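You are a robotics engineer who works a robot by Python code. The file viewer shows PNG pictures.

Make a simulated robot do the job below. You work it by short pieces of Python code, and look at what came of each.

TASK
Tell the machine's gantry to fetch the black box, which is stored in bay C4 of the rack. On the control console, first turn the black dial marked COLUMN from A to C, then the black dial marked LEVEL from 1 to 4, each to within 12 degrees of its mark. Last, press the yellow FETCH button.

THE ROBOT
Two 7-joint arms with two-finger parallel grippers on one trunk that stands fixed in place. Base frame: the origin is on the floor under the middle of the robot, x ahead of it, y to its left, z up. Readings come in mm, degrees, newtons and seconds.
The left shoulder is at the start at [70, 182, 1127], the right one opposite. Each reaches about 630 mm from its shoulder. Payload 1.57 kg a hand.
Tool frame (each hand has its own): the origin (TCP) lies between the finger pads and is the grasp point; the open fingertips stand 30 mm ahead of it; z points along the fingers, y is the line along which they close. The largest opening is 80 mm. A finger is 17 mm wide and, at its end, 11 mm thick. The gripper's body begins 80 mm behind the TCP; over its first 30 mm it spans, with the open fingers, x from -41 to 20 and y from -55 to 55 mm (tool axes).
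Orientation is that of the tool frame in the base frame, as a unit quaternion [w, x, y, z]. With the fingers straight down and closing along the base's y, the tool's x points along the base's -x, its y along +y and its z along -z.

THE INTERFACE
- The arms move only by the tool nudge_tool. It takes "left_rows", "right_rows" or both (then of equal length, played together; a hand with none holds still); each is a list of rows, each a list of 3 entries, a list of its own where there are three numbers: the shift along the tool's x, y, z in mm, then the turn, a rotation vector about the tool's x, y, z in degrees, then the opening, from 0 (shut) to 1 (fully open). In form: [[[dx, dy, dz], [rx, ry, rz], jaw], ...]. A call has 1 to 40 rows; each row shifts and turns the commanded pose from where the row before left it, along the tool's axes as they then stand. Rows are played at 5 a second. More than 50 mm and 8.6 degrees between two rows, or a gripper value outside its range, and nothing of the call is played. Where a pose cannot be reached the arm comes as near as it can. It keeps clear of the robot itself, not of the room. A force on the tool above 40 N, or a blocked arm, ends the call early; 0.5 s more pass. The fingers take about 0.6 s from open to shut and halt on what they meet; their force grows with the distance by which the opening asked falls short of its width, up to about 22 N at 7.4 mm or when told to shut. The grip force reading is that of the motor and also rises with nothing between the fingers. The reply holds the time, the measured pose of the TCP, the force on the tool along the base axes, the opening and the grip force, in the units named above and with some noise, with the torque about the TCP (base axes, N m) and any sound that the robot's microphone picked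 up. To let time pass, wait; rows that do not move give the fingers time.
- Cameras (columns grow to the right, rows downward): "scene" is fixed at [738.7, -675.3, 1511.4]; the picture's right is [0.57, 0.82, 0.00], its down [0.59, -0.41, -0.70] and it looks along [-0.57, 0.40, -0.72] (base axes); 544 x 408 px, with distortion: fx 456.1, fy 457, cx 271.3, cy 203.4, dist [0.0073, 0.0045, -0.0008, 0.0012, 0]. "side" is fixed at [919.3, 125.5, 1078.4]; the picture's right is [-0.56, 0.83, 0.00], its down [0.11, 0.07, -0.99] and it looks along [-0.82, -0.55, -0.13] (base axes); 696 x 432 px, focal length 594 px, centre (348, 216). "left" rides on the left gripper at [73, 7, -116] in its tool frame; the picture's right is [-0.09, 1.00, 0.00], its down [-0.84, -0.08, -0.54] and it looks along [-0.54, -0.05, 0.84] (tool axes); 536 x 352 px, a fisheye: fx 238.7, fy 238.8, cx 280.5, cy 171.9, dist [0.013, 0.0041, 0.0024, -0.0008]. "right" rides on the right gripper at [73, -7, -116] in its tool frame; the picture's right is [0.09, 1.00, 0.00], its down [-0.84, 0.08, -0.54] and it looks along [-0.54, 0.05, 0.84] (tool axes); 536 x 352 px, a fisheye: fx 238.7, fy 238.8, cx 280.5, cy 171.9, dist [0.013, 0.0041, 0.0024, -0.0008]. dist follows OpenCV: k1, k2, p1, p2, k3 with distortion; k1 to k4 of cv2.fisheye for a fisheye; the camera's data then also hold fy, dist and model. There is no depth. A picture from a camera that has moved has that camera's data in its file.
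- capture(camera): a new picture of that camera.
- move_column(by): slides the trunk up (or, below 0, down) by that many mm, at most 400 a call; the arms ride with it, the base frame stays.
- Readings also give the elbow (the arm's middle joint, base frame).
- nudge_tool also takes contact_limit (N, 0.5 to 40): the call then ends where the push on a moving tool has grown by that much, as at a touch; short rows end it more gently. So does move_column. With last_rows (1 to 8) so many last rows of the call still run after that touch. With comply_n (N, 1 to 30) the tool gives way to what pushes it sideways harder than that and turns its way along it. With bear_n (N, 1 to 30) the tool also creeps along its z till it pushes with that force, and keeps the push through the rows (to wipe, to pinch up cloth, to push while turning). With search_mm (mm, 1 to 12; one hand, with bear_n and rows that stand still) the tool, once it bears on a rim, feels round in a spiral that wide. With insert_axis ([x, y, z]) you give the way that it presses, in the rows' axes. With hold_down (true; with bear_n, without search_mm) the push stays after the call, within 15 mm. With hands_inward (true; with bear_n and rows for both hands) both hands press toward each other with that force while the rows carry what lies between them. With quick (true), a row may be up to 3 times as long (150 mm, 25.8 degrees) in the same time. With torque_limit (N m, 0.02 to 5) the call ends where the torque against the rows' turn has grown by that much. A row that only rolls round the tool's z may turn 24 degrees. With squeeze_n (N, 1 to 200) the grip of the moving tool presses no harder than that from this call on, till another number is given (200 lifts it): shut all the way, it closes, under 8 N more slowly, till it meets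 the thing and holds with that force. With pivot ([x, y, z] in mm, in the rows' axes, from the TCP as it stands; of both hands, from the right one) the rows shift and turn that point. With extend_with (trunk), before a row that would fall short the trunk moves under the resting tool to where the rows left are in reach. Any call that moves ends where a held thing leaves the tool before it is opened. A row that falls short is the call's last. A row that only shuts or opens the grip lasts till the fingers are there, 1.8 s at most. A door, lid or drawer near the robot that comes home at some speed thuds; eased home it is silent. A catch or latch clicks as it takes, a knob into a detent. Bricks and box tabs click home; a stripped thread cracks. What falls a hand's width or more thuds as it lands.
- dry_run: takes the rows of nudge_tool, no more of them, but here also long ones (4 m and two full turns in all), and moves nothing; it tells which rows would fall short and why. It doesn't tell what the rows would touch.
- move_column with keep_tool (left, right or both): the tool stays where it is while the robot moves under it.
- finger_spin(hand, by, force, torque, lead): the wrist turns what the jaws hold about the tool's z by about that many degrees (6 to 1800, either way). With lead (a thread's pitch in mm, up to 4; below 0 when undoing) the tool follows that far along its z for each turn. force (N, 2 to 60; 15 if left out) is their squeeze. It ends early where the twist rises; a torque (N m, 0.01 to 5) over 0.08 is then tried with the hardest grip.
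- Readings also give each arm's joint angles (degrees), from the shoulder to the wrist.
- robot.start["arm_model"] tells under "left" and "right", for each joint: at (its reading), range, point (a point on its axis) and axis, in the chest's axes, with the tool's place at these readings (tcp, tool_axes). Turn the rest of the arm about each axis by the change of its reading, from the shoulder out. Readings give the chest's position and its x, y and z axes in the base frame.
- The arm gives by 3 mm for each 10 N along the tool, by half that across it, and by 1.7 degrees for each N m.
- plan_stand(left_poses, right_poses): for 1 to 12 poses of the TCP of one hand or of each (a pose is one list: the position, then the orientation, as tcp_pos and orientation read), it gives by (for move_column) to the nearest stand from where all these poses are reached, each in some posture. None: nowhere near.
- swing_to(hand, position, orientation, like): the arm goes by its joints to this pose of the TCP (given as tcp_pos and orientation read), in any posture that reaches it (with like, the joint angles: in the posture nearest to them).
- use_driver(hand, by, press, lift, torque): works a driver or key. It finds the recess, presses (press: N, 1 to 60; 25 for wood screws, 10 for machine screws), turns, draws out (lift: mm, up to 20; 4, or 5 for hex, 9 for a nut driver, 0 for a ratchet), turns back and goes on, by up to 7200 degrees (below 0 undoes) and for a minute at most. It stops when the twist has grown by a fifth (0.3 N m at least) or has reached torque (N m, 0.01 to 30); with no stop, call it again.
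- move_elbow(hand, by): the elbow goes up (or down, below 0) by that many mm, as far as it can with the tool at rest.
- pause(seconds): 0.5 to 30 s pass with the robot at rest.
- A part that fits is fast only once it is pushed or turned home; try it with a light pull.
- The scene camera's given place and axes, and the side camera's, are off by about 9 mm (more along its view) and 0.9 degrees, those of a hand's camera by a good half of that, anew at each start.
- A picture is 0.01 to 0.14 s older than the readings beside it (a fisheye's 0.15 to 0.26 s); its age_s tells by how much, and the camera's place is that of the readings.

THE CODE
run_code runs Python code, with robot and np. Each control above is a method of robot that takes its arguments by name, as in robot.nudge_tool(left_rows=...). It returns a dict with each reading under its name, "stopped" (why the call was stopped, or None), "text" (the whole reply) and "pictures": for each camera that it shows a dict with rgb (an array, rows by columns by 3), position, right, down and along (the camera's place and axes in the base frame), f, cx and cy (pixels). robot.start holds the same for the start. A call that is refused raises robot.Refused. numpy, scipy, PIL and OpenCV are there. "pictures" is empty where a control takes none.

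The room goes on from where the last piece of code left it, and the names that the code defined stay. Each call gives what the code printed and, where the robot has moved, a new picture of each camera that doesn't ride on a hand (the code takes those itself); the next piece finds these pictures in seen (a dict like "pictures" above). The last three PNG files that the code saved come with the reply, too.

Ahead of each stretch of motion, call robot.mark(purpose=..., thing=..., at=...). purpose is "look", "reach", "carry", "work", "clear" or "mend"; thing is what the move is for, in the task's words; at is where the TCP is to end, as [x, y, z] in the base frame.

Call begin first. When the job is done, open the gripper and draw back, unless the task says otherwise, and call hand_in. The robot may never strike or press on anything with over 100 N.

Request:
begin()

```text
The code runs in /workdir/runs/start0.
time_s: 0.0
left_tcp_pos: [274.5, -47.9, 1143.2]
left_orientation: [-0.001, -0.001, 1.0, 0.0]
left_ft_force: [-0.5, -0.4, 0.5]
left_ft_torque: [0.01, 0.0, -0.01]
left_opening: 80.1
left_finger_force: 0.1
left_joint angles: [130.7, -6.7, -78.0, 64.2, -54.3, 110.8, -97.9]
left_elbow: [231.5, 137.7, 1268.2]
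right_tcp_pos: [160.7, -452.7, 1055.7]
right_orientation: [-0.002, 0.0, 1.0, 0.0]
right_ft_force: [0.0, 0.2, -0.3]
right_ft_torque: [0.02, 0.0, -0.03]
right_opening: 79.9
right_finger_force: 0.0
right_joint angles: [118.2, 18.1, 68.9, 95.9, -117.9, -97.6, -120.9]
right_elbow: [242.6, -272.9, 1228.8]
trunk travel left (down, up): [-764.0, 176.0]
chest position: [1.3, -2.2, 1127.4]
chest axes: [[1.0, 0.0002, -0.0019], [-0.0002, 1.0, 0.0021], [0.0019, -0.0021, 1.0]]
at 0 s; pictures: scene, side
```

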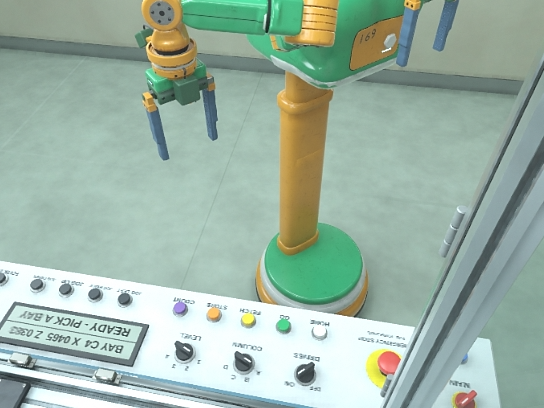

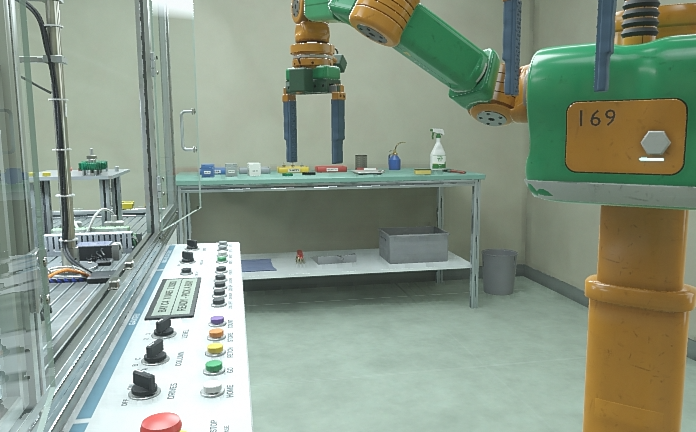

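```python
from PIL import Image
import cv2, json
S=robot.start
print(S.keys())
print(S['arm_model'])
for k,p in S['pictures'].items():
    print(k,{a:b for a,b in p.items() if a!='rgb'})
def crop(p,box,s,name):
    im=Image.fromarray(p['rgb']).crop(box)
    im=im.resize((int(im.width*s),int(im.height*s)),Image.BICUBIC); im.save(name); return im
crop(S['pictures']['scene'],(140,280,360,408),5,'a.png')
crop(S['pictures']['side'],(100,290,270,432),6,'b.png')
l=robot.capture(camera='left'); r=robot.capture(camera='right')
print(l.keys())
Image.fromarray(np.vstack([l['pictures']['left']['rgb'],r['pictures']['right']['rgb']])).save('c.png')
```

```text
dict_keys(['stopped', 'text', 'time_s', 'left_tcp_pos', 'left_orientation', 'left_ft_force', 'left_ft_torque', 'left_opening', 'left_finger_force', 'left_joint angles', 'left_elbow', 'right_tcp_pos', 'right_orientation', 'right_ft_force', 'right_ft_torque', 'right_opening', 'right_finger_force', 'right_joint angles', 'right_elbow', 'trunk travel left (down, up)', 'chest position', 'chest axes', 'pictures', 'arm_model'])
{'left': {'at': [130.65, -6.72, -78.03, 64.17, -54.25, 110.8, -97.88], 'range': [[-66.0, 170.0], [-23.0, 147.0], [-147.0, 147.0], [2.0, 144.0], [-164.0, 164.0], [-115.0, 115.0], [-172.0, 172.0]], 'point': [[67.9, 132.2, -0.4], [67.9, 184.4, -0.5], [117.2, 176.9, 42.0], [227.2, 137.4, 143.1], [252.8, 84.9, 178.5], [270.3, -41.8, 227.6], [270.4, -42.0, 172.6]], 'axis': [[0.0, -1.0, 0.0021], [-0.6529, 0.0016, 0.7575], [-0.7522, 0.1157, -0.6486], [0.6203, -0.2076, -0.7564], [-0.1278, 0.9247, -0.3586], [0.9905, 0.1377, 0.0021], [-0.0026, 0.0034, 1.0]], 'slides': [False, False, False, False, False, False, False], 'tcp': [270.9, -42.6, 17.6], 'tool_axes': [[-1.0, -0.0007, -0.0026], [-0.0007, 1.0, -0.0034], [0.0026, -0.0034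, -1.0]]}, 'right': {'at': [118.23, 18.07, 68.94, 95.86, -117.93, -97.56, -120.89], 'range': [[-66.0, 170.0], [-23.0, 147.0], [-147.0, 147.0], [2.0, 144.0], [-164.0, 164.0], [-115.0, 115.0], [-172.0, 172.0]], 'point': [[67.9, -127.4, 0.2], [67.9, -179.6, 0.3], [122.7, -199.9, 29.9], [241.1, -267.0, 103.1], [226.0, -330.8, 122.2], [156.3, -447.4, 140.5], [156.4, -447.6, 85.5]], 'axis': [[0.0, -1.0, 0.0021], [0.4747, -0.0019, -0.8801], [0.8367, -0.3092, 0.452], [0.345, -0.3434, -0.8735], [-0.5085, -0.8506, 0.1336], [-0.8586, 0.5126, -0.0043], [0.0027, -0.0039, -1.0]], 'slides': [False, False, False, False, False, False, False], 'tcp': [156.8, -448.2, -69.5], 'tool_axes': [[-1.0, -0.0008, -0.0027], [-0.0008, 1.0, -0.0039], [0.0027, -0.0039, -1.0]]}}
scene {'position': array([ 738.7, -675.3, 1511.4]), 'right': array([0.575 , 0.8182, 0.    ]), 'down': array([ 0.5862, -0.412 , -0.6976]), 'along': array([-0.5707,  0.4011, -0.7165]), 'f': 456.1, 'cx': 271.3, 'cy': 203.4, 'fy': 457.0, 'dist': array([ 0.0073,  0.0045, -0.0008,  0.0012,  0.    ]), 'model': 'radial', 'age_s': 0.071}
right {'position': array([  88.4, -460.1, 1172.5]), 'right': array([-0.0918,  0.9958,  0.0019]), 'down': array([0.8384, 0.0763, 0.5396]), 'along': array([ 0.5372,  0.0512, -0.8418]), 'f': 238.7, 'cx': 280.5, 'cy': 171.9, 'fy': 238.8, 'dist': array([ 0.013 ,  0.0041,  0.0024, -0.0008]), 'model': 'fisheye', 'age_s': 0.248}
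left {'position': array([ 201.9,  -40.5, 1260.1]), 'right': array([0.0911, 0.9958, 0.    ]), 'down': array([ 0.8372, -0.0767,  0.5415]), 'along': array([ 0.5392, -0.0493, -0.8407]), 'f': 238.7, 'cx': 280.5, 'cy': 171.9, 'fy': 238.8, 'dist': array([ 0.013 ,  0.0041,  0.0024, -0.0008]), 'model': 'fisheye', 'age_s': 0.217}
side {'position': array([ 919.3,  125.5, 1078.4]), 'right': array([-0.5597,  0.8287,  0.    ]), 'down': array([ 0.1109,  0.0749, -0.991 ]), 'along': array([-0.8212, -0.5547, -0.1338]), 'f': 593.5, 'cx': 348.0, 'cy': 216.0, 'age_s': 0.066}
dict_keys(['stopped', 'text', 'taken', 'pictures'])
at 0 s; pictures: a.png, b.png, c.png
```

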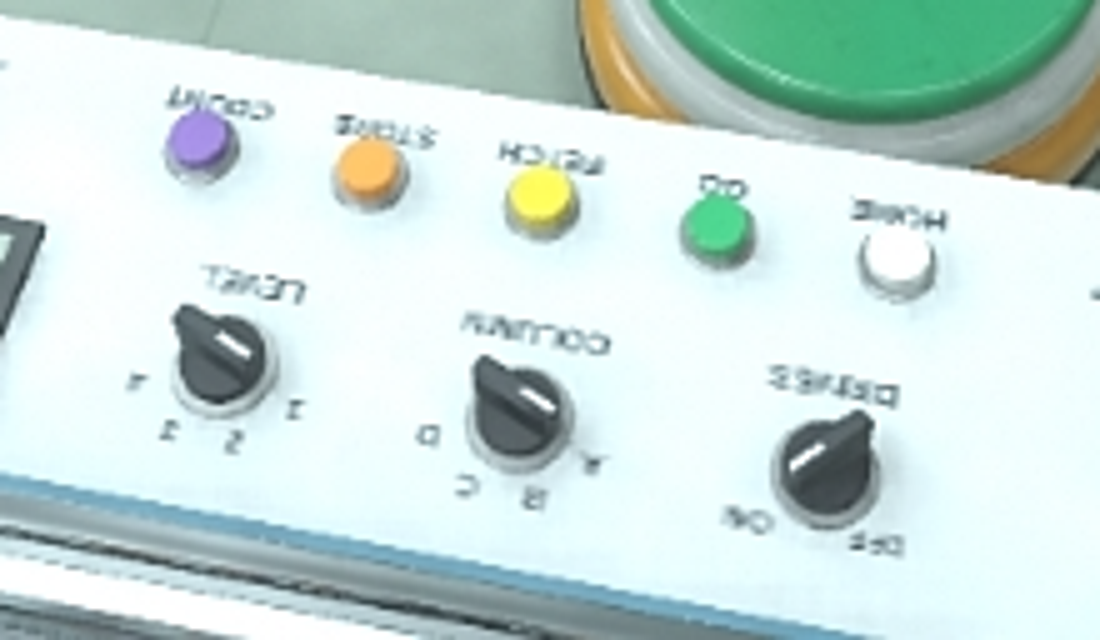

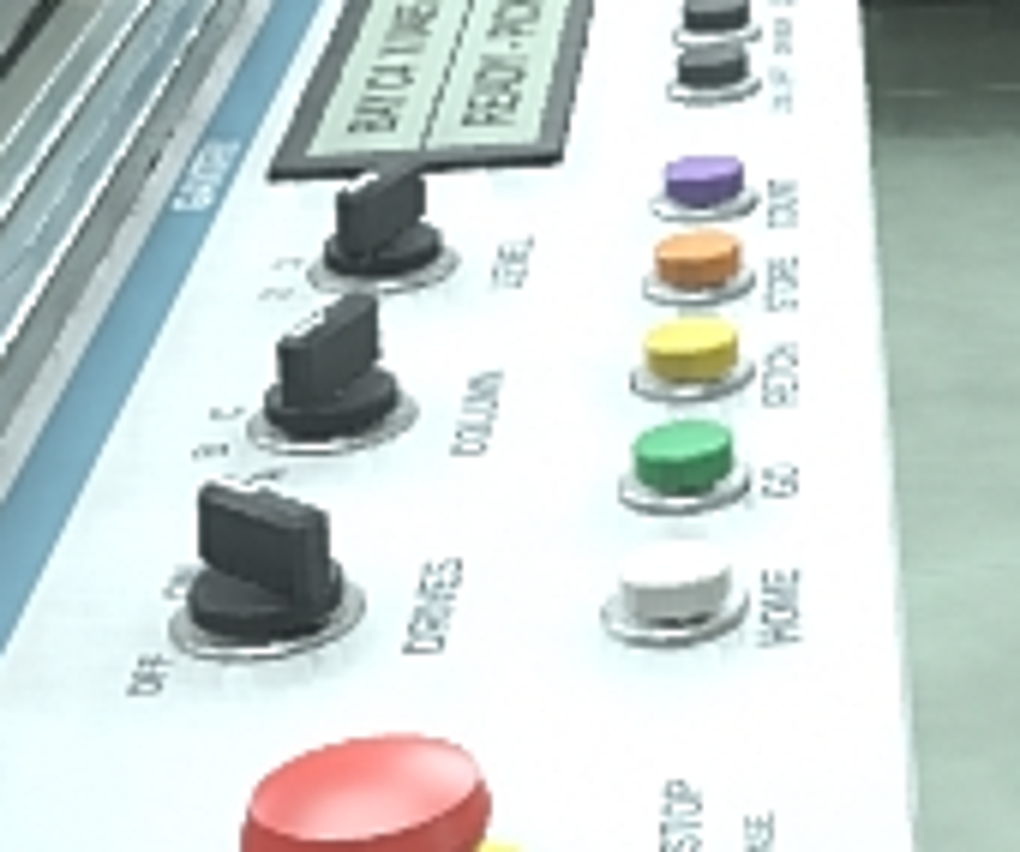

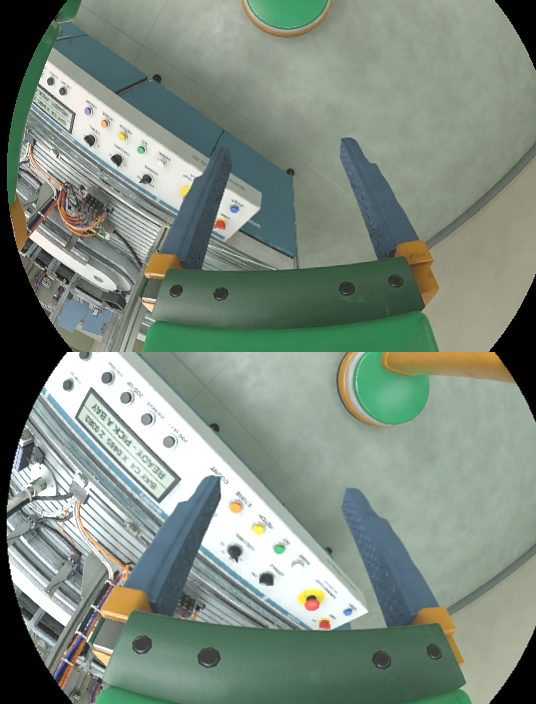

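```python
P0=dict(S['pictures'])
P0['left']=l['pictures']['left'];P0['right']=r['pictures']['right']
crop(P0['left'],(60,85,200,205),7,'a.png')
crop(P0['right'],(200,130,350,260),7,'b.png')
crop(P0['scene'],(0,240,544,408),2.5,'c.png')
```

```text
at 0 s; pictures: a.png, b.png, c.png
```

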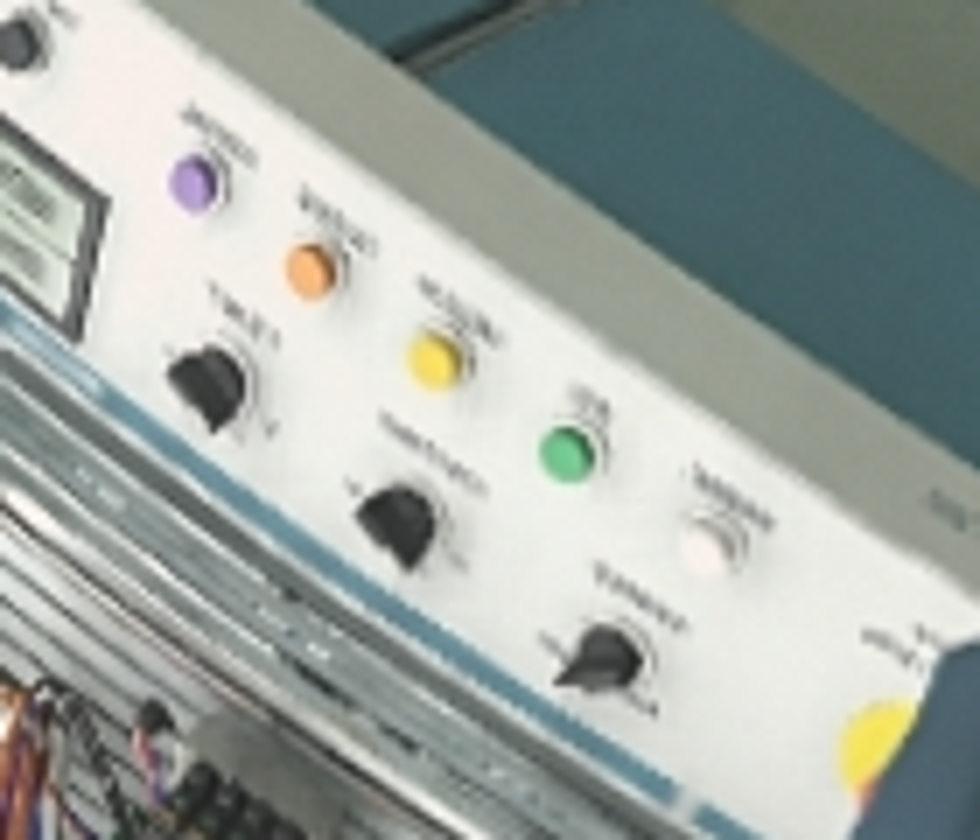

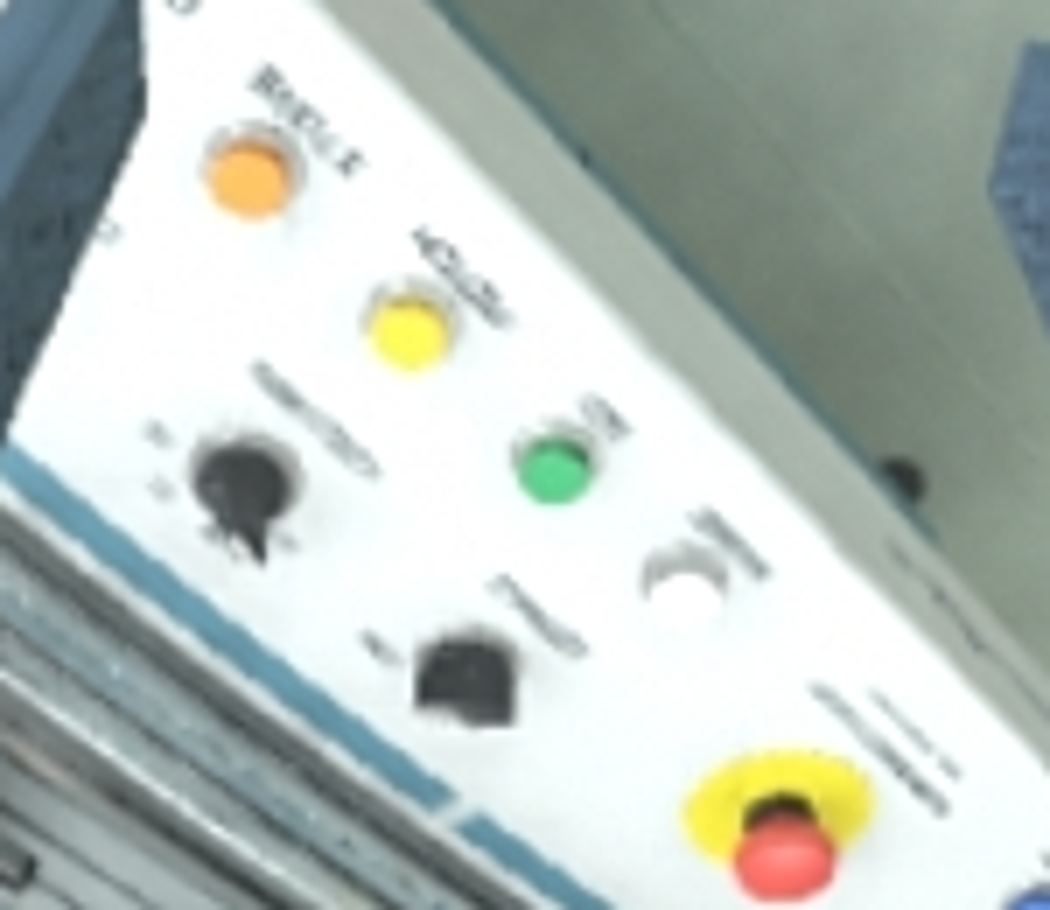

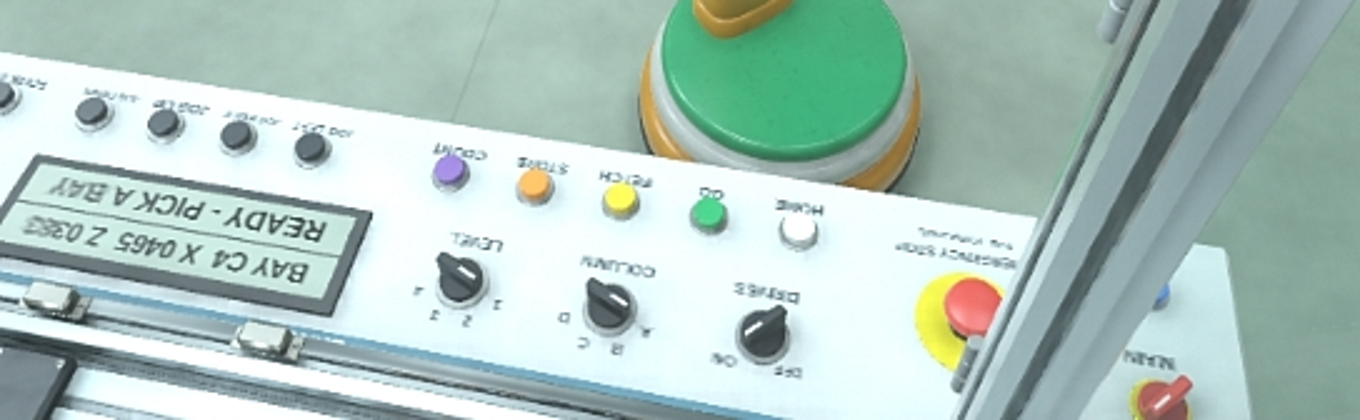

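```python
from scipy.spatial.transform import Rotation as Rot
from scipy.optimize import least_squares
np.set_printoptions(precision=2,suppress=True,linewidth=150)
def Kof(p): return np.array([[p['f'],0,p['cx']],[0,p.get('fy',p['f']),p['cy']],[0,0,1.]])
def Rof(p):
    R=np.array([p['right'],p['down'],p['along']],float).T
    u,s,vt=np.linalg.svd(R); return u@vt
def ray(p,uv):
    uv=np.array(uv,float).reshape(1,1,2);K=Kof(p)
    if p.get('model')=='fisheye': n=cv2.fisheye.undistortPoints(uv,K,np.array(p['dist'],float)).ravel()
    elif 'dist' in p: n=cv2.undistortPoints(uv,K,np.array(p['dist'],float)).ravel()
    else: n=np.array([(uv[0,0,0]-K[0,2])/K[0,0],(uv[0,0,1]-K[1,2])/K[1,1]])
    d=Rof(p)@np.array([n[0],n[1],1]); return np.array(p['position'],float),d/np.linalg.norm(d)
def proj(p,X):
    X=np.atleast_2d(np.array(X,float)); c=(X-np.array(p['position']))@Rof(p);K=Kof(p)
    if p.get('model')=='fisheye':
        r=np.hypot(c[:,0],c[:,1])+1e-12; th=np.arctan2(r,c[:,2]);k=p['dist']
        td=th*(1+k[0]*th**2+k[1]*th**4+k[2]*th**6+k[3]*th**8)
        x=td*c[:,0]/r;y=td*c[:,1]/r
    else:
        x=c[:,0]/c[:,2];y=c[:,1]/c[:,2]
        if 'dist' in p:
            k1,k2,p1,p2,k3=p['dist'];r2=x*x+y*y;f=1+k1*r2+k2*r2**2+k3*r2**3
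            x,y=x*f+2*p1*x*y+p2*(r2+2*x*x),y*f+p1*(r2+2*y*y)+2*p2*x*y
    return np.stack([K[0,0]*x+K[0,2],K[1,1]*y+K[1,2]],1)
def tri(obs):
    A=np.zeros((3,3));b=np.zeros(3)
    for p,uv in obs:
        o,d=ray(p,uv);M=np.eye(3)-np.outer(d,d);A+=M;b+=M@o
    X=np.linalg.solve(A,b)
    return X,[ (proj(p,X)[0]-np.array(uv)).round(1).tolist() for p,uv in obs]
def px(box,s): return lambda x,y:(box[0]+x/s-0.5,box[1]+y/s-0.5)
sc=px((140,280),5);sd=px((100,290),6);lf=px((60,85),7);rt=px((200,130),7)
O={
'count':dict(scene=sc(201,137),side=sd(704,166),left=lf(191,183)),
'store':dict(scene=sc(369,165),side=sd(697,243),left=lf(309,272),right=rt(249,183)),
'fetch':dict(scene=sc(541,192),side=sd(691,332),left=lf(433,362),right=rt(409,337)),
'go':dict(scene=sc(717,222),side=sd(684,438),left=lf(566,455),right=rt(554,474)),
'home':dict(scene=sc(897,253),side=sd(675,568),left=lf(706,548),right=rt(685,598)),
'level_top':dict(scene=sc(215,334),side=sd(381,177)),
'column_top':dict(scene=sc(517,387),side=sd(328,314)),
'drives_top':dict(scene=sc(828,443),side=sd(263,497)),
'level_base':dict(scene=sc(224,367),side=sd(383,269)),
'column_base':dict(scene=sc(520,420),side=sd(332,419)),
'drives_base':dict(scene=sc(826,476),side=sd(266,618)),
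}
T={}
for k,o in O.items():
    X,e=tri([(P0[c],uv) for c,uv in o.items()]);T[k]=X;print(k,X,e)
    if len(o)>2: print('   fixed only',tri([(P0[c],o[c]) for c in ('scene','side')]))
```

```text
count [ 278.52 -554.61  786.26] [[0.6, -1.0], [2.1, 4.3], [-2.5, 1.8]]
   fixed only (array([ 282.48, -556.75,  793.02]), [[-0.0, -0.9], [-0.8, 0.6]])
store [ 318.54 -516.51  780.92] [[-3.5, 0.2], [1.7, 6.2], [-3.7, -0.3], [4.5, 4.4]]
   fixed only (array([ 326.87, -512.74,  792.55]), [[-0.0, -0.9], [-0.9, 0.7]])
fetch [ 363.93 -471.12  780.93] [[-3.3, 0.3], [1.6, 6.5], [-3.4, 0.0], [4.1, 3.7]]
   fixed only (array([ 371.01, -468.19,  792.04]), [[-0.0, -0.9], [-1.0, 0.7]])
go [ 409.64 -425.73  780.34] [[-3.1, 0.1], [1.3, 6.9], [-3.2, 0.3], [3.7, 3.1]]
   fixed only (array([ 415.59, -423.57,  790.92]), [[-0.1, -1.1], [-1.2, 0.9]])
home [ 455.82 -379.85  779.6 ] [[-2.7, -0.0], [1.1, 7.0], [-3.0, 0.7], [3.2, 2.2]]
   fixed only (array([ 460.38, -378.66,  789.02]), [[-0.1, -1.1], [-1.4, 1.0]])
level_top [ 359.89 -589.4   804.76] [[-0.0, -0.8], [-0.7, 0.5]]
column_top [ 432.76 -517.23  804.91] [[-0.1, -1.0], [-1.1, 0.7]]
drives_top [ 504.94 -445.2   803.44] [[-0.2, -1.3], [-1.5, 0.9]]
level_base [ 359.93 -589.71  780.97] [[-0.0, -0.6], [-0.6, 0.4]]
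column_base [ 432.74 -517.31  780.59] [[-0.1, -0.9], [-1.0, 0.6]]
drives_base [ 505.58 -444.9   779.09] [[-0.2, -1.1], [-1.4, 0.8]]
at 0 s; pictures: none, as the robot has not moved
```

```python
def adj(p,x):
    q=dict(p);R=Rot.from_rotvec(np.radians(x[3:6])).as_matrix()@Rof(p)
    q['position']=np.array(p['position'])+x[:3];q['right'],q['down'],q['along']=R.T;return q
cams=['scene','side','left','right'];names=list(O)
sig={'scene':(6,0.55),'side':(6,0.55),'left':(3.2,0.35),'right':(3.2,0.35)}
def res(v):
    out=[];C={}
    for i,c in enumerate(cams):
        x=v[6*i:6*i+6];C[c]=adj(P0[c],x);out+=list(x[:3]/sig[c][0])+list(x[3:]/sig[c][1])
    for j,k in enumerate(names):
        X=v[24+3*j:27+3*j]
        for c,uv in O[k].items(): out+=list((proj(C[c],X)[0]-uv)/0.35)
    return np.array(out)
sol=least_squares(res,np.r_[np.zeros(24),np.concatenate([T[k] for k in names])])
print(sol.cost);print(sol.x[:24].reshape(4,6))
cov=np.linalg.inv(sol.jac.T@sol.jac)
B={k:sol.x[24+3*j:27+3*j] for j,k in enumerate(names)}
for j,k in enumerate(names): print(k,B[k],np.sqrt(np.diag(cov))[24+3*j:27+3*j])
C0={c:adj(P0[c],sol.x[6*i:6*i+6]) for i,c in enumerate(cams)}
def rect(p,c,z,half=(110,70),s=5,az=-45):
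    u=np.array([np.cos(np.radians(az)),np.sin(np.radians(az)),0]);r=np.array([u[1],-u[0],0])
    xs=(np.arange(int(2*half[0]*s))+.5)/s-half[0];ys=(np.arange(int(2*half[1]*s))+.5)/s-half[1]
    gx,gy=np.meshgrid(xs,ys);X=np.array([c[0],c[1],z])+gx[...,None]*r-gy[...,None]*u
    uv=proj(p,X.reshape(-1,3)).reshape(gx.shape+(2,)).astype(np.float32)
    return cv2.remap(p['rgb'],uv[...,0],uv[...,1],cv2.INTER_CUBIC)
mid=(B['level_base']+B['column_base'])/2
Image.fromarray(rect(C0['scene'],mid,mid[2]-2,(110,50))).save('a.png')
Image.fromarray(rect(C0['scene'],mid,B['column_top'][2],(110,50))).save('b.png')
crop(P0['side'],(0,0,400,432),2.5,'c.png')
```

```text
9.087609468550665
[[-0.53 -3.81  3.06 -0.25 -0.04  0.71]
 [ 1.32 -0.46 -2.74  0.53 -0.4  -0.16]
 [-3.36 -1.56  2.73 -0.34  0.19 -0.53]
 [ 3.13  2.77 -2.83  0.02  0.12  0.27]]
count [ 268.94 -566.94  773.9 ] [3.22 3.59 5.23]
store [ 314.72 -521.51  774.21] [3.08 3.31 4.99]
fetch [ 360.32 -475.55  774.79] [3.11 3.12 4.75]
go [ 406.1  -429.72  774.67] [3.16 2.99 4.55]
home [ 452.37 -383.51  774.01] [3.22 2.93 4.38]
level_top [ 348.98 -599.37  786.42] [3.24 3.52 5.11]
column_top [ 424.13 -524.74  788.35] [3.19 3.19 4.72]
drives_top [ 498.13 -450.67  788.52] [3.25 3.04 4.4 ]
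level_base [ 349.04 -599.77  761.98] [3.3  3.56 5.23]
column_base [ 424.11 -524.92  763.4 ] [3.25 3.25 4.83]
drives_base [ 498.81 -450.45  763.57] [3.3 3.1 4.5]
at 0 s; pictures: a.png, b.png, c.png
```

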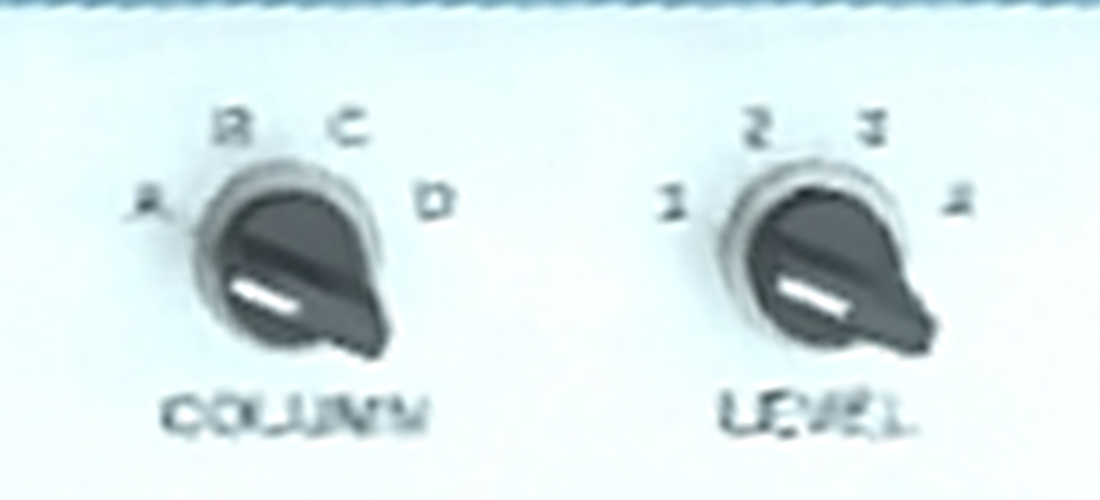

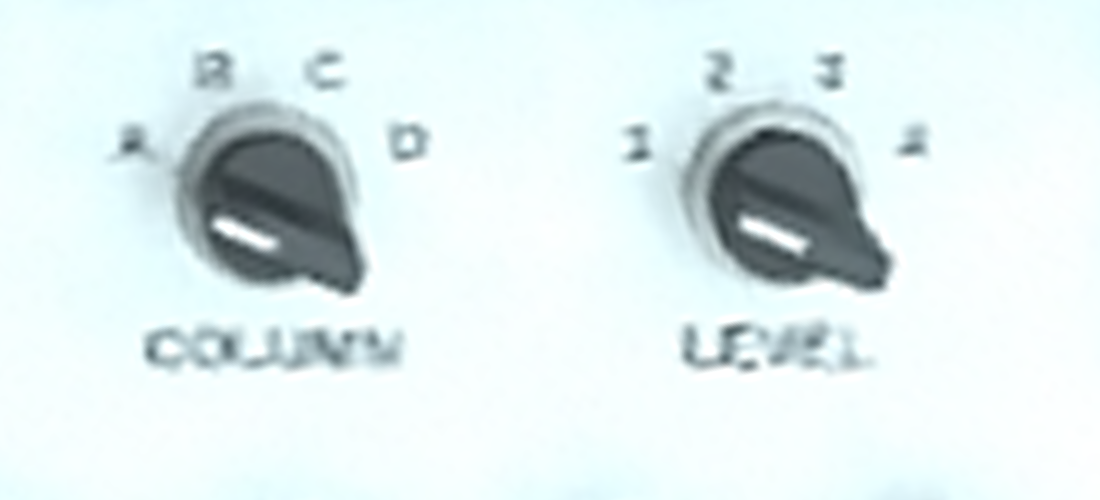

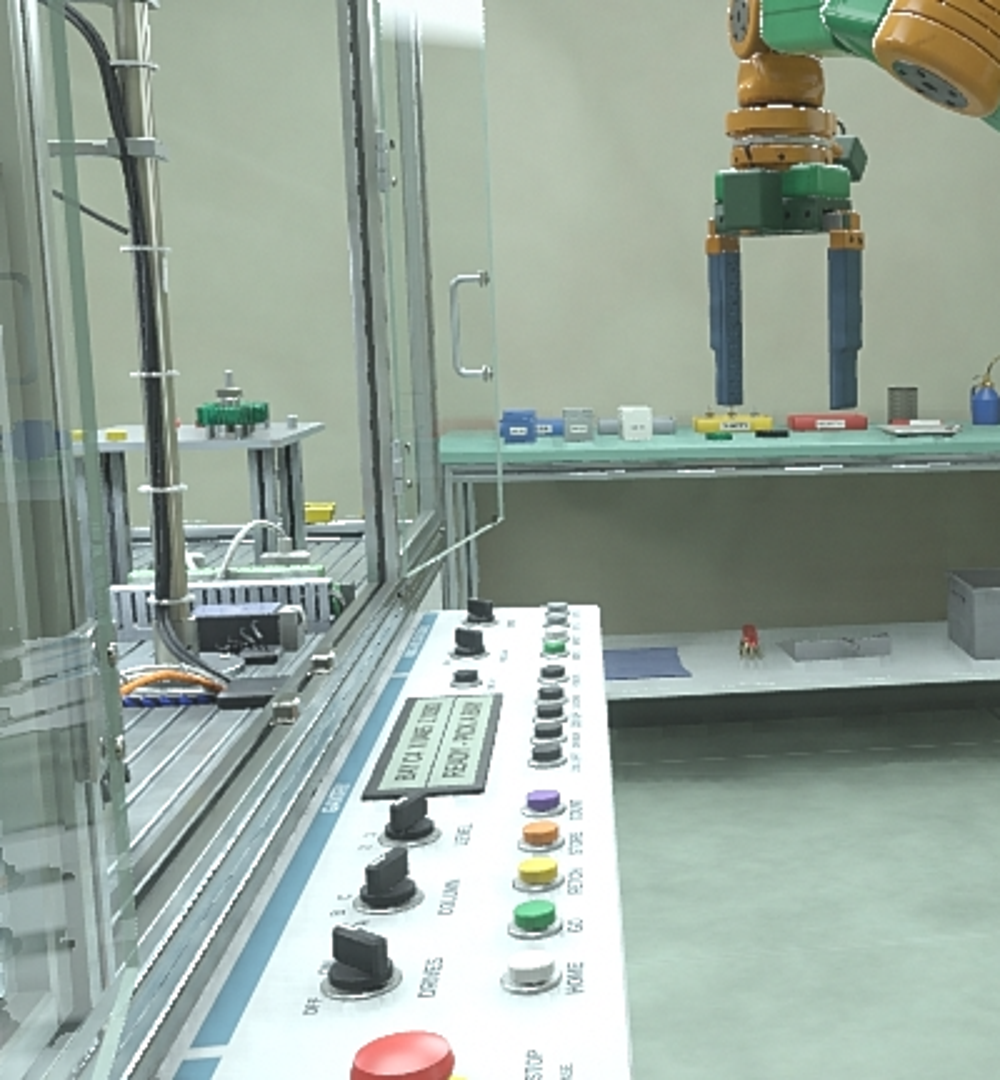

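```python
SH=np.array([69.2,-181.8])
def q2R(q): return Rot.from_quat([q[1],q[2],q[3],q[0]]).as_matrix()
def R2q(R):
    q=Rot.from_matrix(R).as_quat();return [q[3],q[0],q[1],q[2]]
def azv(a): return np.array([np.cos(np.radians(a)),np.sin(np.radians(a)),0])
def zaxis(c,tilt,daz=0):
    d=np.array(c[:2])-SH;a=np.degrees(np.arctan2(d[1],d[0]))+daz
    return azv(a)*np.sin(np.radians(tilt))+np.array([0,0,-np.cos(np.radians(tilt))])
def Rdial(z,baz):
    b=azv(baz);n=azv(baz+90)
    x1=-(b-z*(b@z));x1/=np.linalg.norm(x1)      # pad plane holds the bar's top edge
    x2=np.cross(n,z);x2/=np.linalg.norm(x2)      # fingertip edge lies in the bar's face
    if x2@x1<0:x2=-x2
    x=x1+x2;x/=np.linalg.norm(x)
    return np.stack([x,np.cross(z,x),z],1)
COL=np.array([424.1,-524.9,788.]);LEV=np.array([349.3,-599.4,787.5]);FET=np.array([360.3,-475.5,774.5])
def pose(p,R): return [float(v) for v in list(p)+R2q(R)]
for name,c,azs in(('col',COL,(22.5,-22.5,-67.5)),('lev',LEV,(22.5,-22.5,-67.5,-112.5))):
    for tilt in (0,10,16,18,20,22,24,26):
        z=zaxis(c,tilt);p=c-[0,0,5]-24*z
        r_=robot.plan_stand(right_poses=[pose(p,Rdial(z,a)) for a in azs])
        print(name,tilt,round(np.linalg.norm((p-210*z)[:2]-SH)),r_['text'])
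```

```text
col 0 494 by: None
col 10 453 by: None
col 16 429 by: None
col 18 421 by: None
col 20 414 by: None
col 22 406 by: None
col 24 398 by: -100.0
col 26 391 by: -100.0
lev 0 503 by: None
lev 10 462 by: None
lev 16 438 by: None
lev 18 431 by: None
lev 20 423 by: None
lev 22 415 by: None
lev 24 408 by: None
lev 26 400 by: -100.0
at 0 s; pictures: scene, side
```

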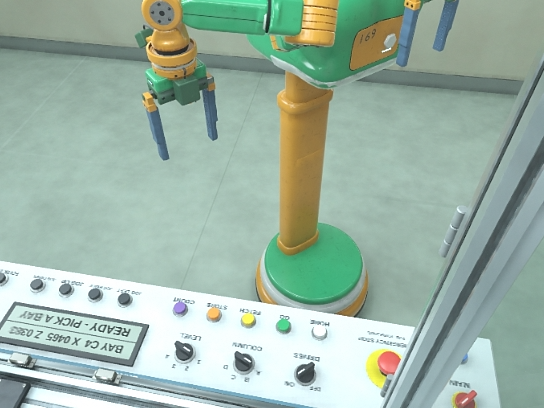

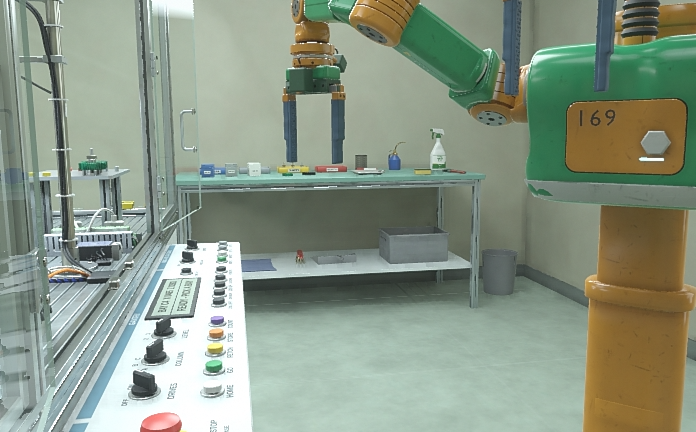

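```python
from scipy.spatial.transform import Slerp
def rows_from(p0,R0,poses):
    rows=[]
    for p,R,j in poses:
        rows.append([(R0.T@(p-p0)).tolist(),np.degrees(Rot.from_matrix(R0.T@R).as_rotvec()).tolist(),float(j)])
        p0,R0=p,R
    return rows
def interp(p0,R0,j0,p1,R1,j1,n,smooth=True):
    sl=Slerp([0,1],Rot.from_matrix([R0,R1]));out=[]
    for i in range(1,n+1):
        t=i/n
        if smooth:t=0.5*t+0.5*t*t*(3-2*t)
        t=min(t,1.0)
        out.append((p0+(p1-p0)*t,sl(t).as_matrix(),j0+(j1-j0)*t))
    return out
p0=np.array(S['right_tcp_pos']);R0=q2R(S['right_orientation'])
up=np.array([0,0,130.])
for name,c,a1 in(('col',COL,-67.5),('lev',LEV,-112.5)):
    for tilt in (18,20,22,24,26):
        z=zaxis(c,tilt);p=c-[0,0,5]-24*z+up
        ps=interp(p0,R0,1,p,Rdial(z,22.5),.4,12)+[(p,Rdial(z,a),.4) for a in np.linspace(22.5,a1,13)[1:]]
        r_=robot.dry_run(right_rows=rows_from(p0,R0,ps))
        print(name,tilt,round(np.linalg.norm((p-210*z)[:2]-SH)),r_['text'])
```

```text
col 18 421 every row is in reach
col 20 414 every row is in reach
col 22 406 every row is in reach
col 24 398 every row is in reach
col 26 391 every row is in reach
lev 18 431 right hand would fall short: row 12, 13, 14, 15, 16, 17, 18, 19, 20, 21, 22, 23, 24 (row 12: the arm is stretched; short by 9.0 mm and 1.0 degrees; no clear posture reaches the last pose from here; it does with the tool turned by [-6.0, -14.0, 3.0] degrees about the base axes; with extend_with the robot looks for a place from which the rows are in reach)
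lev 20 423 every row is in reach
lev 22 415 every row is in reach
lev 24 408 every row is in reach
lev 26 400 every row is in reach
at 0 s; pictures: scene, side
```

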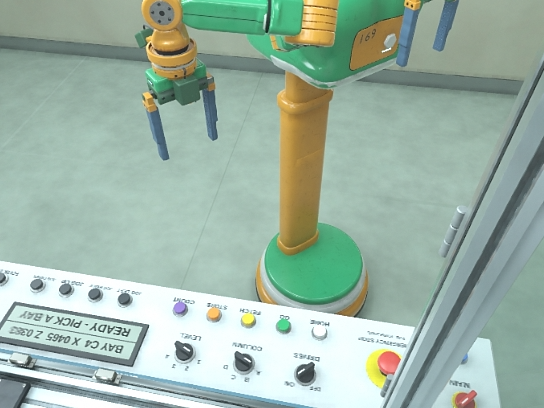

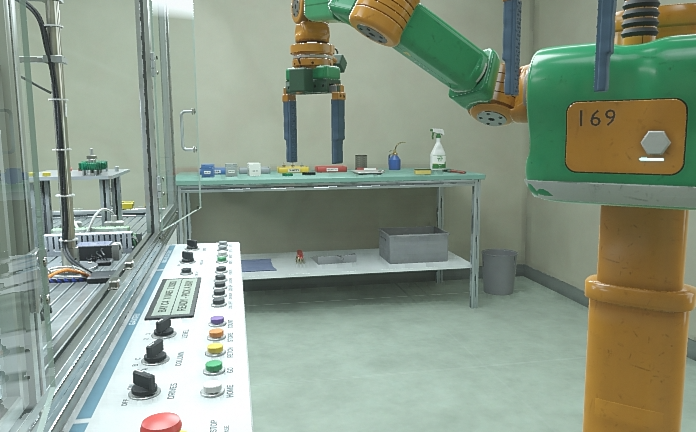

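```python
zc=zaxis(COL,21);Rg=Rdial(zc,22.5);pg=COL-[0,0,5]-26.5*zc;ph=pg-55*zc
def show(r_):
    print('stopped:',r_['stopped'])
    for k in r_:
        if k.startswith('right_') or k in('time_s','chest position') or 'sound' in k: print('  ',k,r_[k])
def snap():
    return {c:robot.capture(camera=c)['pictures'][c] for c in('scene','side','right')}
robot.mark(purpose='reach',thing='black dial marked COLUMN',at=pg.tolist())
r1=robot.move_column(by=-130);show(r1)
P1=snap()
p0=np.array(r1['right_tcp_pos']);R0=q2R(r1['right_orientation'])
ps=interp(p0,R0,1,ph,Rg,.4,10)
rows=rows_from(p0,R0,ps)
d=robot.dry_run(right_rows=rows);print(d['text'])
if 'every row' in d['text']:
    r2=robot.nudge_tool(right_rows=rows);print(r2['text']);print(ph,R2q(Rg))
    robot_cmd=(ph,Rg)
    import time;time.sleep(0.4)
    P2=snap()
    crop(P2['right'],(0,0,536,352),2,'a.png')
```

```text
stopped: None
   time_s 2.1
   right_tcp_pos [160.3, -451.0, 925.4]
   right_orientation [-0.002, 0.0, 1.0, 0.0]
   right_ft_force [-0.4, 0.6, 0.1]
   right_ft_torque [0.02, -0.01, -0.02]
   right_opening 79.9
   right_finger_force 0.0
   right_joint angles [118.1, 18.1, 68.9, 95.9, -117.9, -97.6, -120.9]
   right_elbow [243.5, -271.7, 1099.8]
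   chest position [1.8, -1.8, 997.8]
every row is in reach
time_s: 5.1
left_tcp_pos: [274.9, -47.7, 1013.5]
left_orientation: [-0.001, 0.0, 1.0, 0.001]
left_ft_force: [0.2, 0.6, -0.3]
left_ft_torque: [-0.01, 0.01, 0.0]
left_opening: 80.1
left_finger_force: 0.1
left_joint angles: [130.4, -6.7, -77.7, 64.5, -54.4, 110.9, -97.5]
left_elbow: [227.8, 136.1, 1138.2]
right_tcp_pos: [402.3, -505.7, 859.0]
right_orientation: [0.105, -0.192, 0.964, -0.149]
right_ft_force: [0.0, -0.2, 0.4]
right_ft_torque: [-0.01, 0.01, 0.01]
right_opening: 31.9
right_finger_force: 0.0
right_joint angles: [100.2, 16.0, 86.7, 58.1, -87.0, -77.4, -98.0]
right_elbow: [271.4, -262.4, 1035.3]
right joints allow a turn about the tool's z of: [270.0, -70.0]
trunk travel left (down, up): [-634.0, 306.0]
chest position: [2.6, -2.7, 997.5]
chest axes: [[1.0, 0.0, -0.0026], [0.0, 1.0, 0.0022], [0.0026, -0.0022, 1.0]]
[ 403.1  -504.6   859.09] [np.float64(0.10383544934146391), np.float64(-0.19153970364937817), np.float64(0.9644183507039407), np.float64(-0.14975976165664598)]
at 5 s; pictures: scene, side, a.png
```

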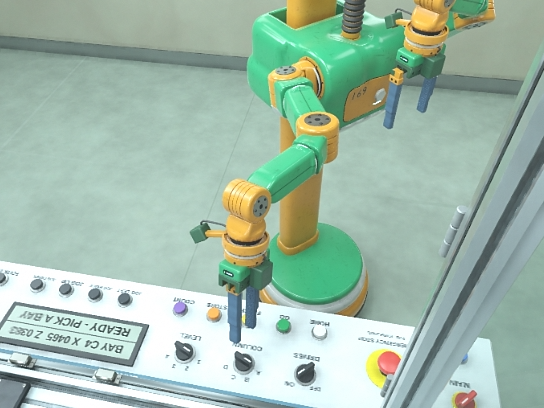

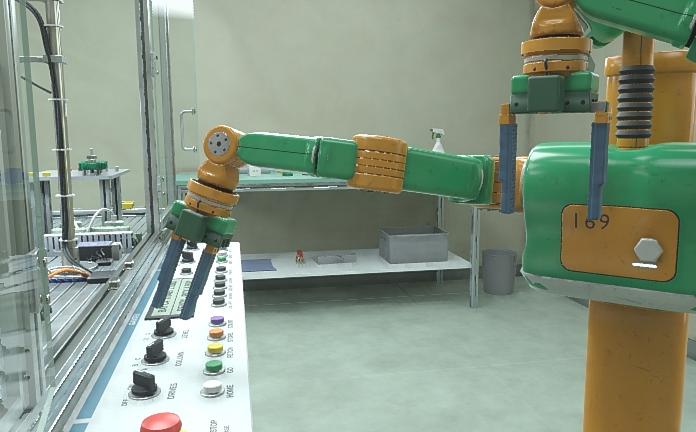

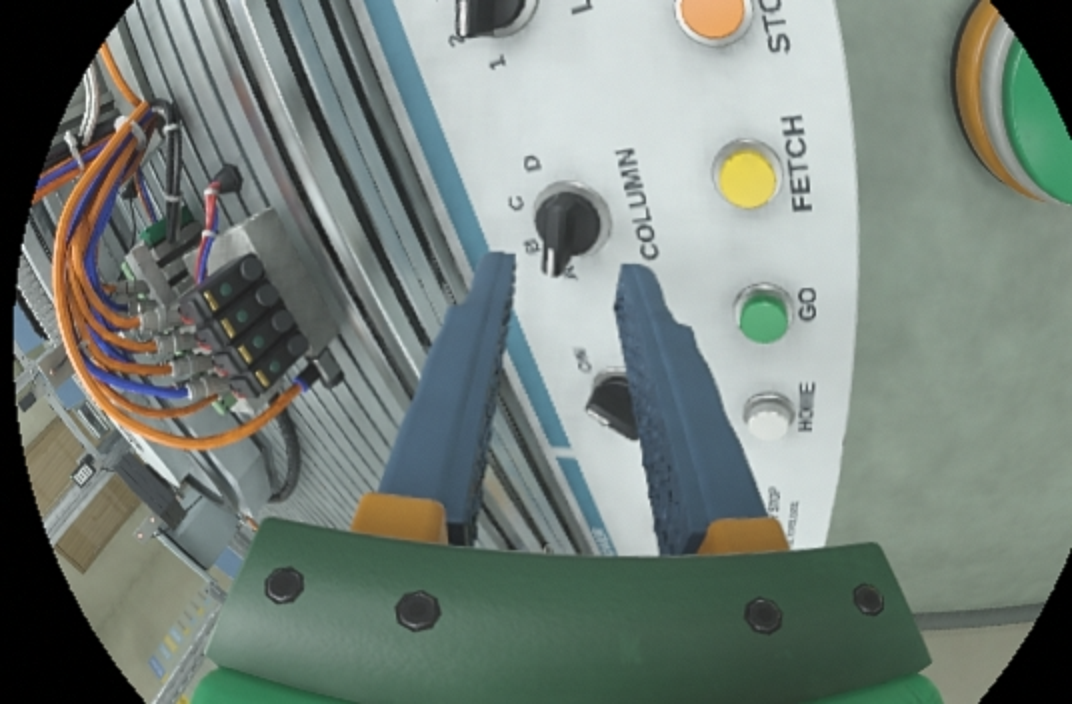

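```python
from PIL import ImageDraw
def tipcorners(r_):
    p=np.array(r_['right_tcp_pos']);R=q2R(r_['right_orientation']);o=r_['right_opening']/2
    return [[p+R@np.array([x,s*y,30]) for x,y in((8.5,o),(8.5,o+11),(-8.5,o+11),(-8.5,o))] for s in(-1,1)]
def over(p,box,s,name,polys=[],pts=[],gam=1):
    rgb=(255*(p['rgb']/255.)**gam).astype(np.uint8)
    im=Image.fromarray(rgb).crop(box);im=im.resize((int(im.width*s),int(im.height*s)),Image.BICUBIC)
    d=ImageDraw.Draw(im);f=lambda X:[tuple(v) for v in (proj(p,X)+.5-np.array(box[:2]))*s]
    for pl in polys:
        q=f(np.array(pl));d.line(q+[q[0]],fill=(255,0,0))
    for X in pts:
        (x,y),=f(X);d.ellipse((x-2,y-2,x+2,y+2),fill=(255,0,255))
    im.save(name)
tc=tipcorners(r2)
over(P2['right'],(230,60,410,240),6,'a.png',tc,list(B.values()),.8)
over(adj(P2['side'],sol.x[6:12]),(120,270,240,380),8,'b.png',tc,list(B.values()))
over(adj(P2['scene'],sol.x[0:6]),(200,290,300,390),9,'c.png',tc,list(B.values()))
```

```text
at 5 s; pictures: a.png, b.png, c.png
```

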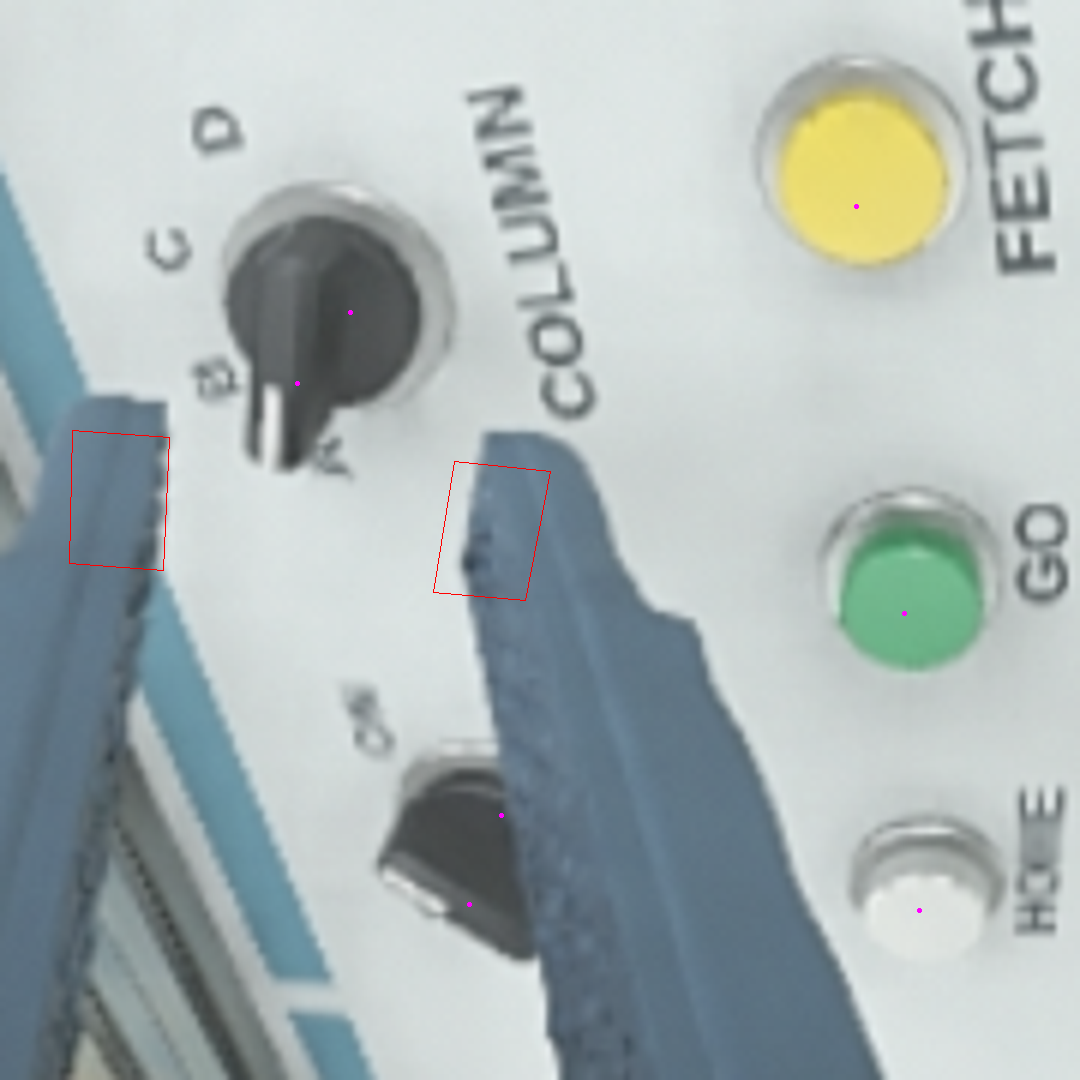

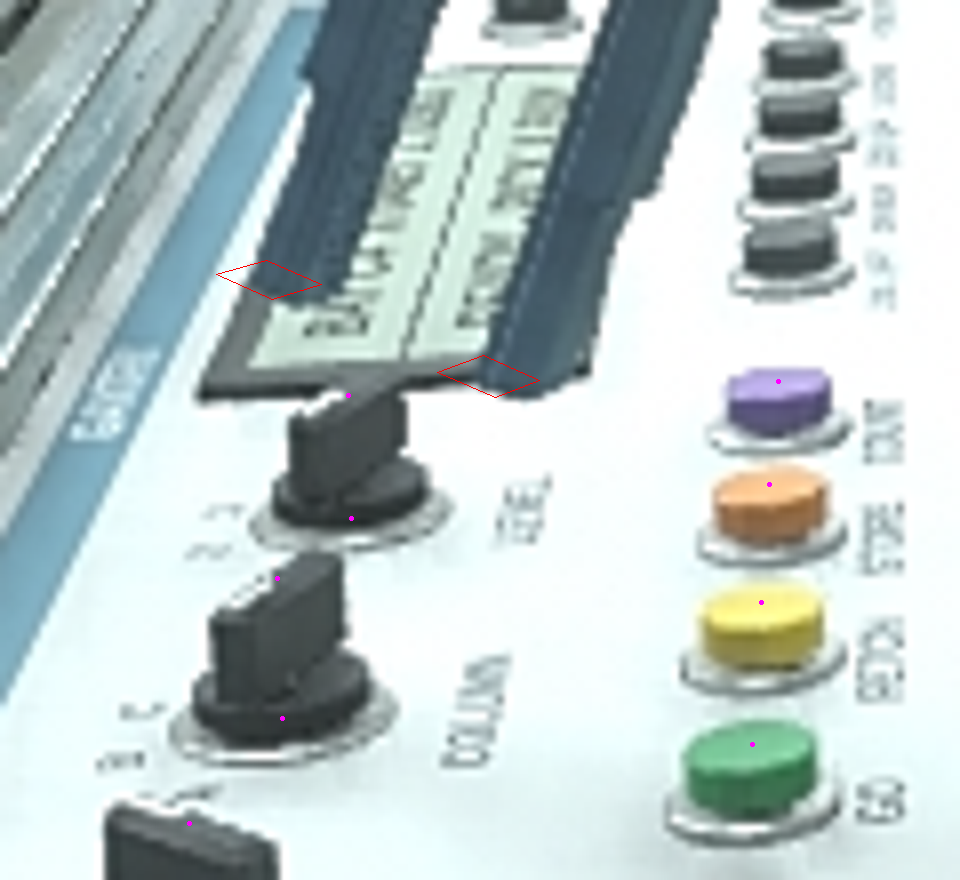

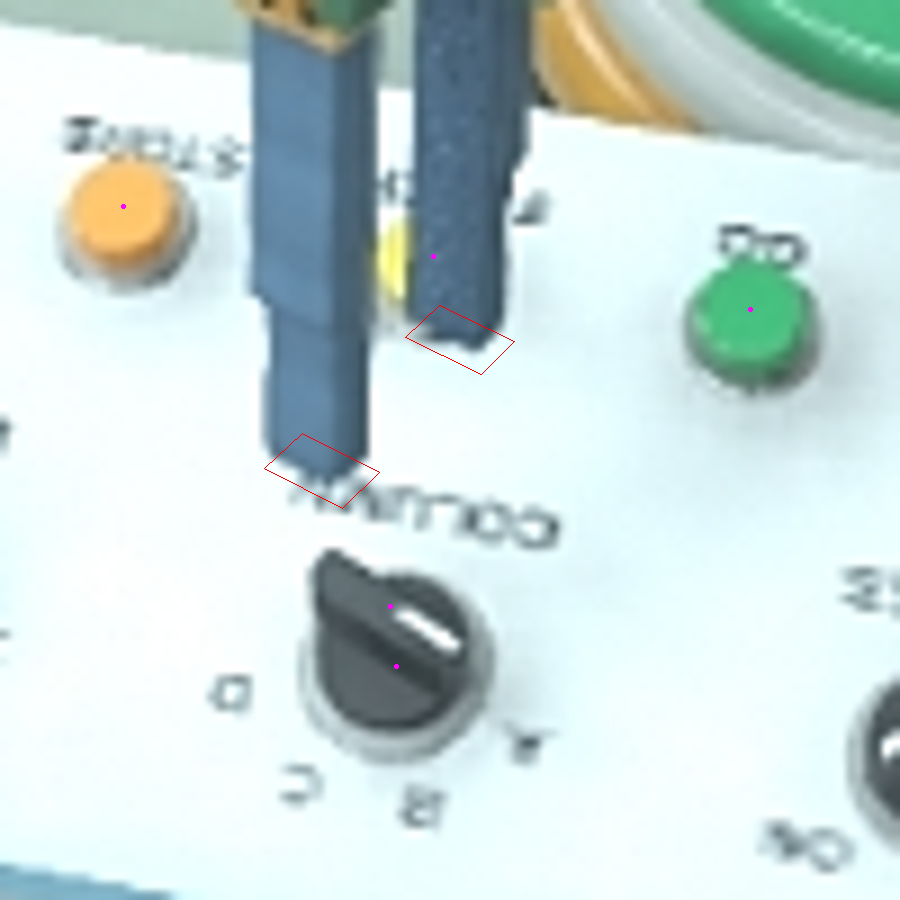

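```python
over(P1['right'],(150,100,390,290),5,'a.png',tipcorners(r1),list(B.values()),1.3)
over(P2['right'],(200,0,410,130),5,'b.png',[],list(B.values()),.8)
over(C0['side'],(265,120,365,180),9,'c.png',tipcorners(S),[])
```

```text
at 5 s; pictures: a.png, b.png, c.png
```

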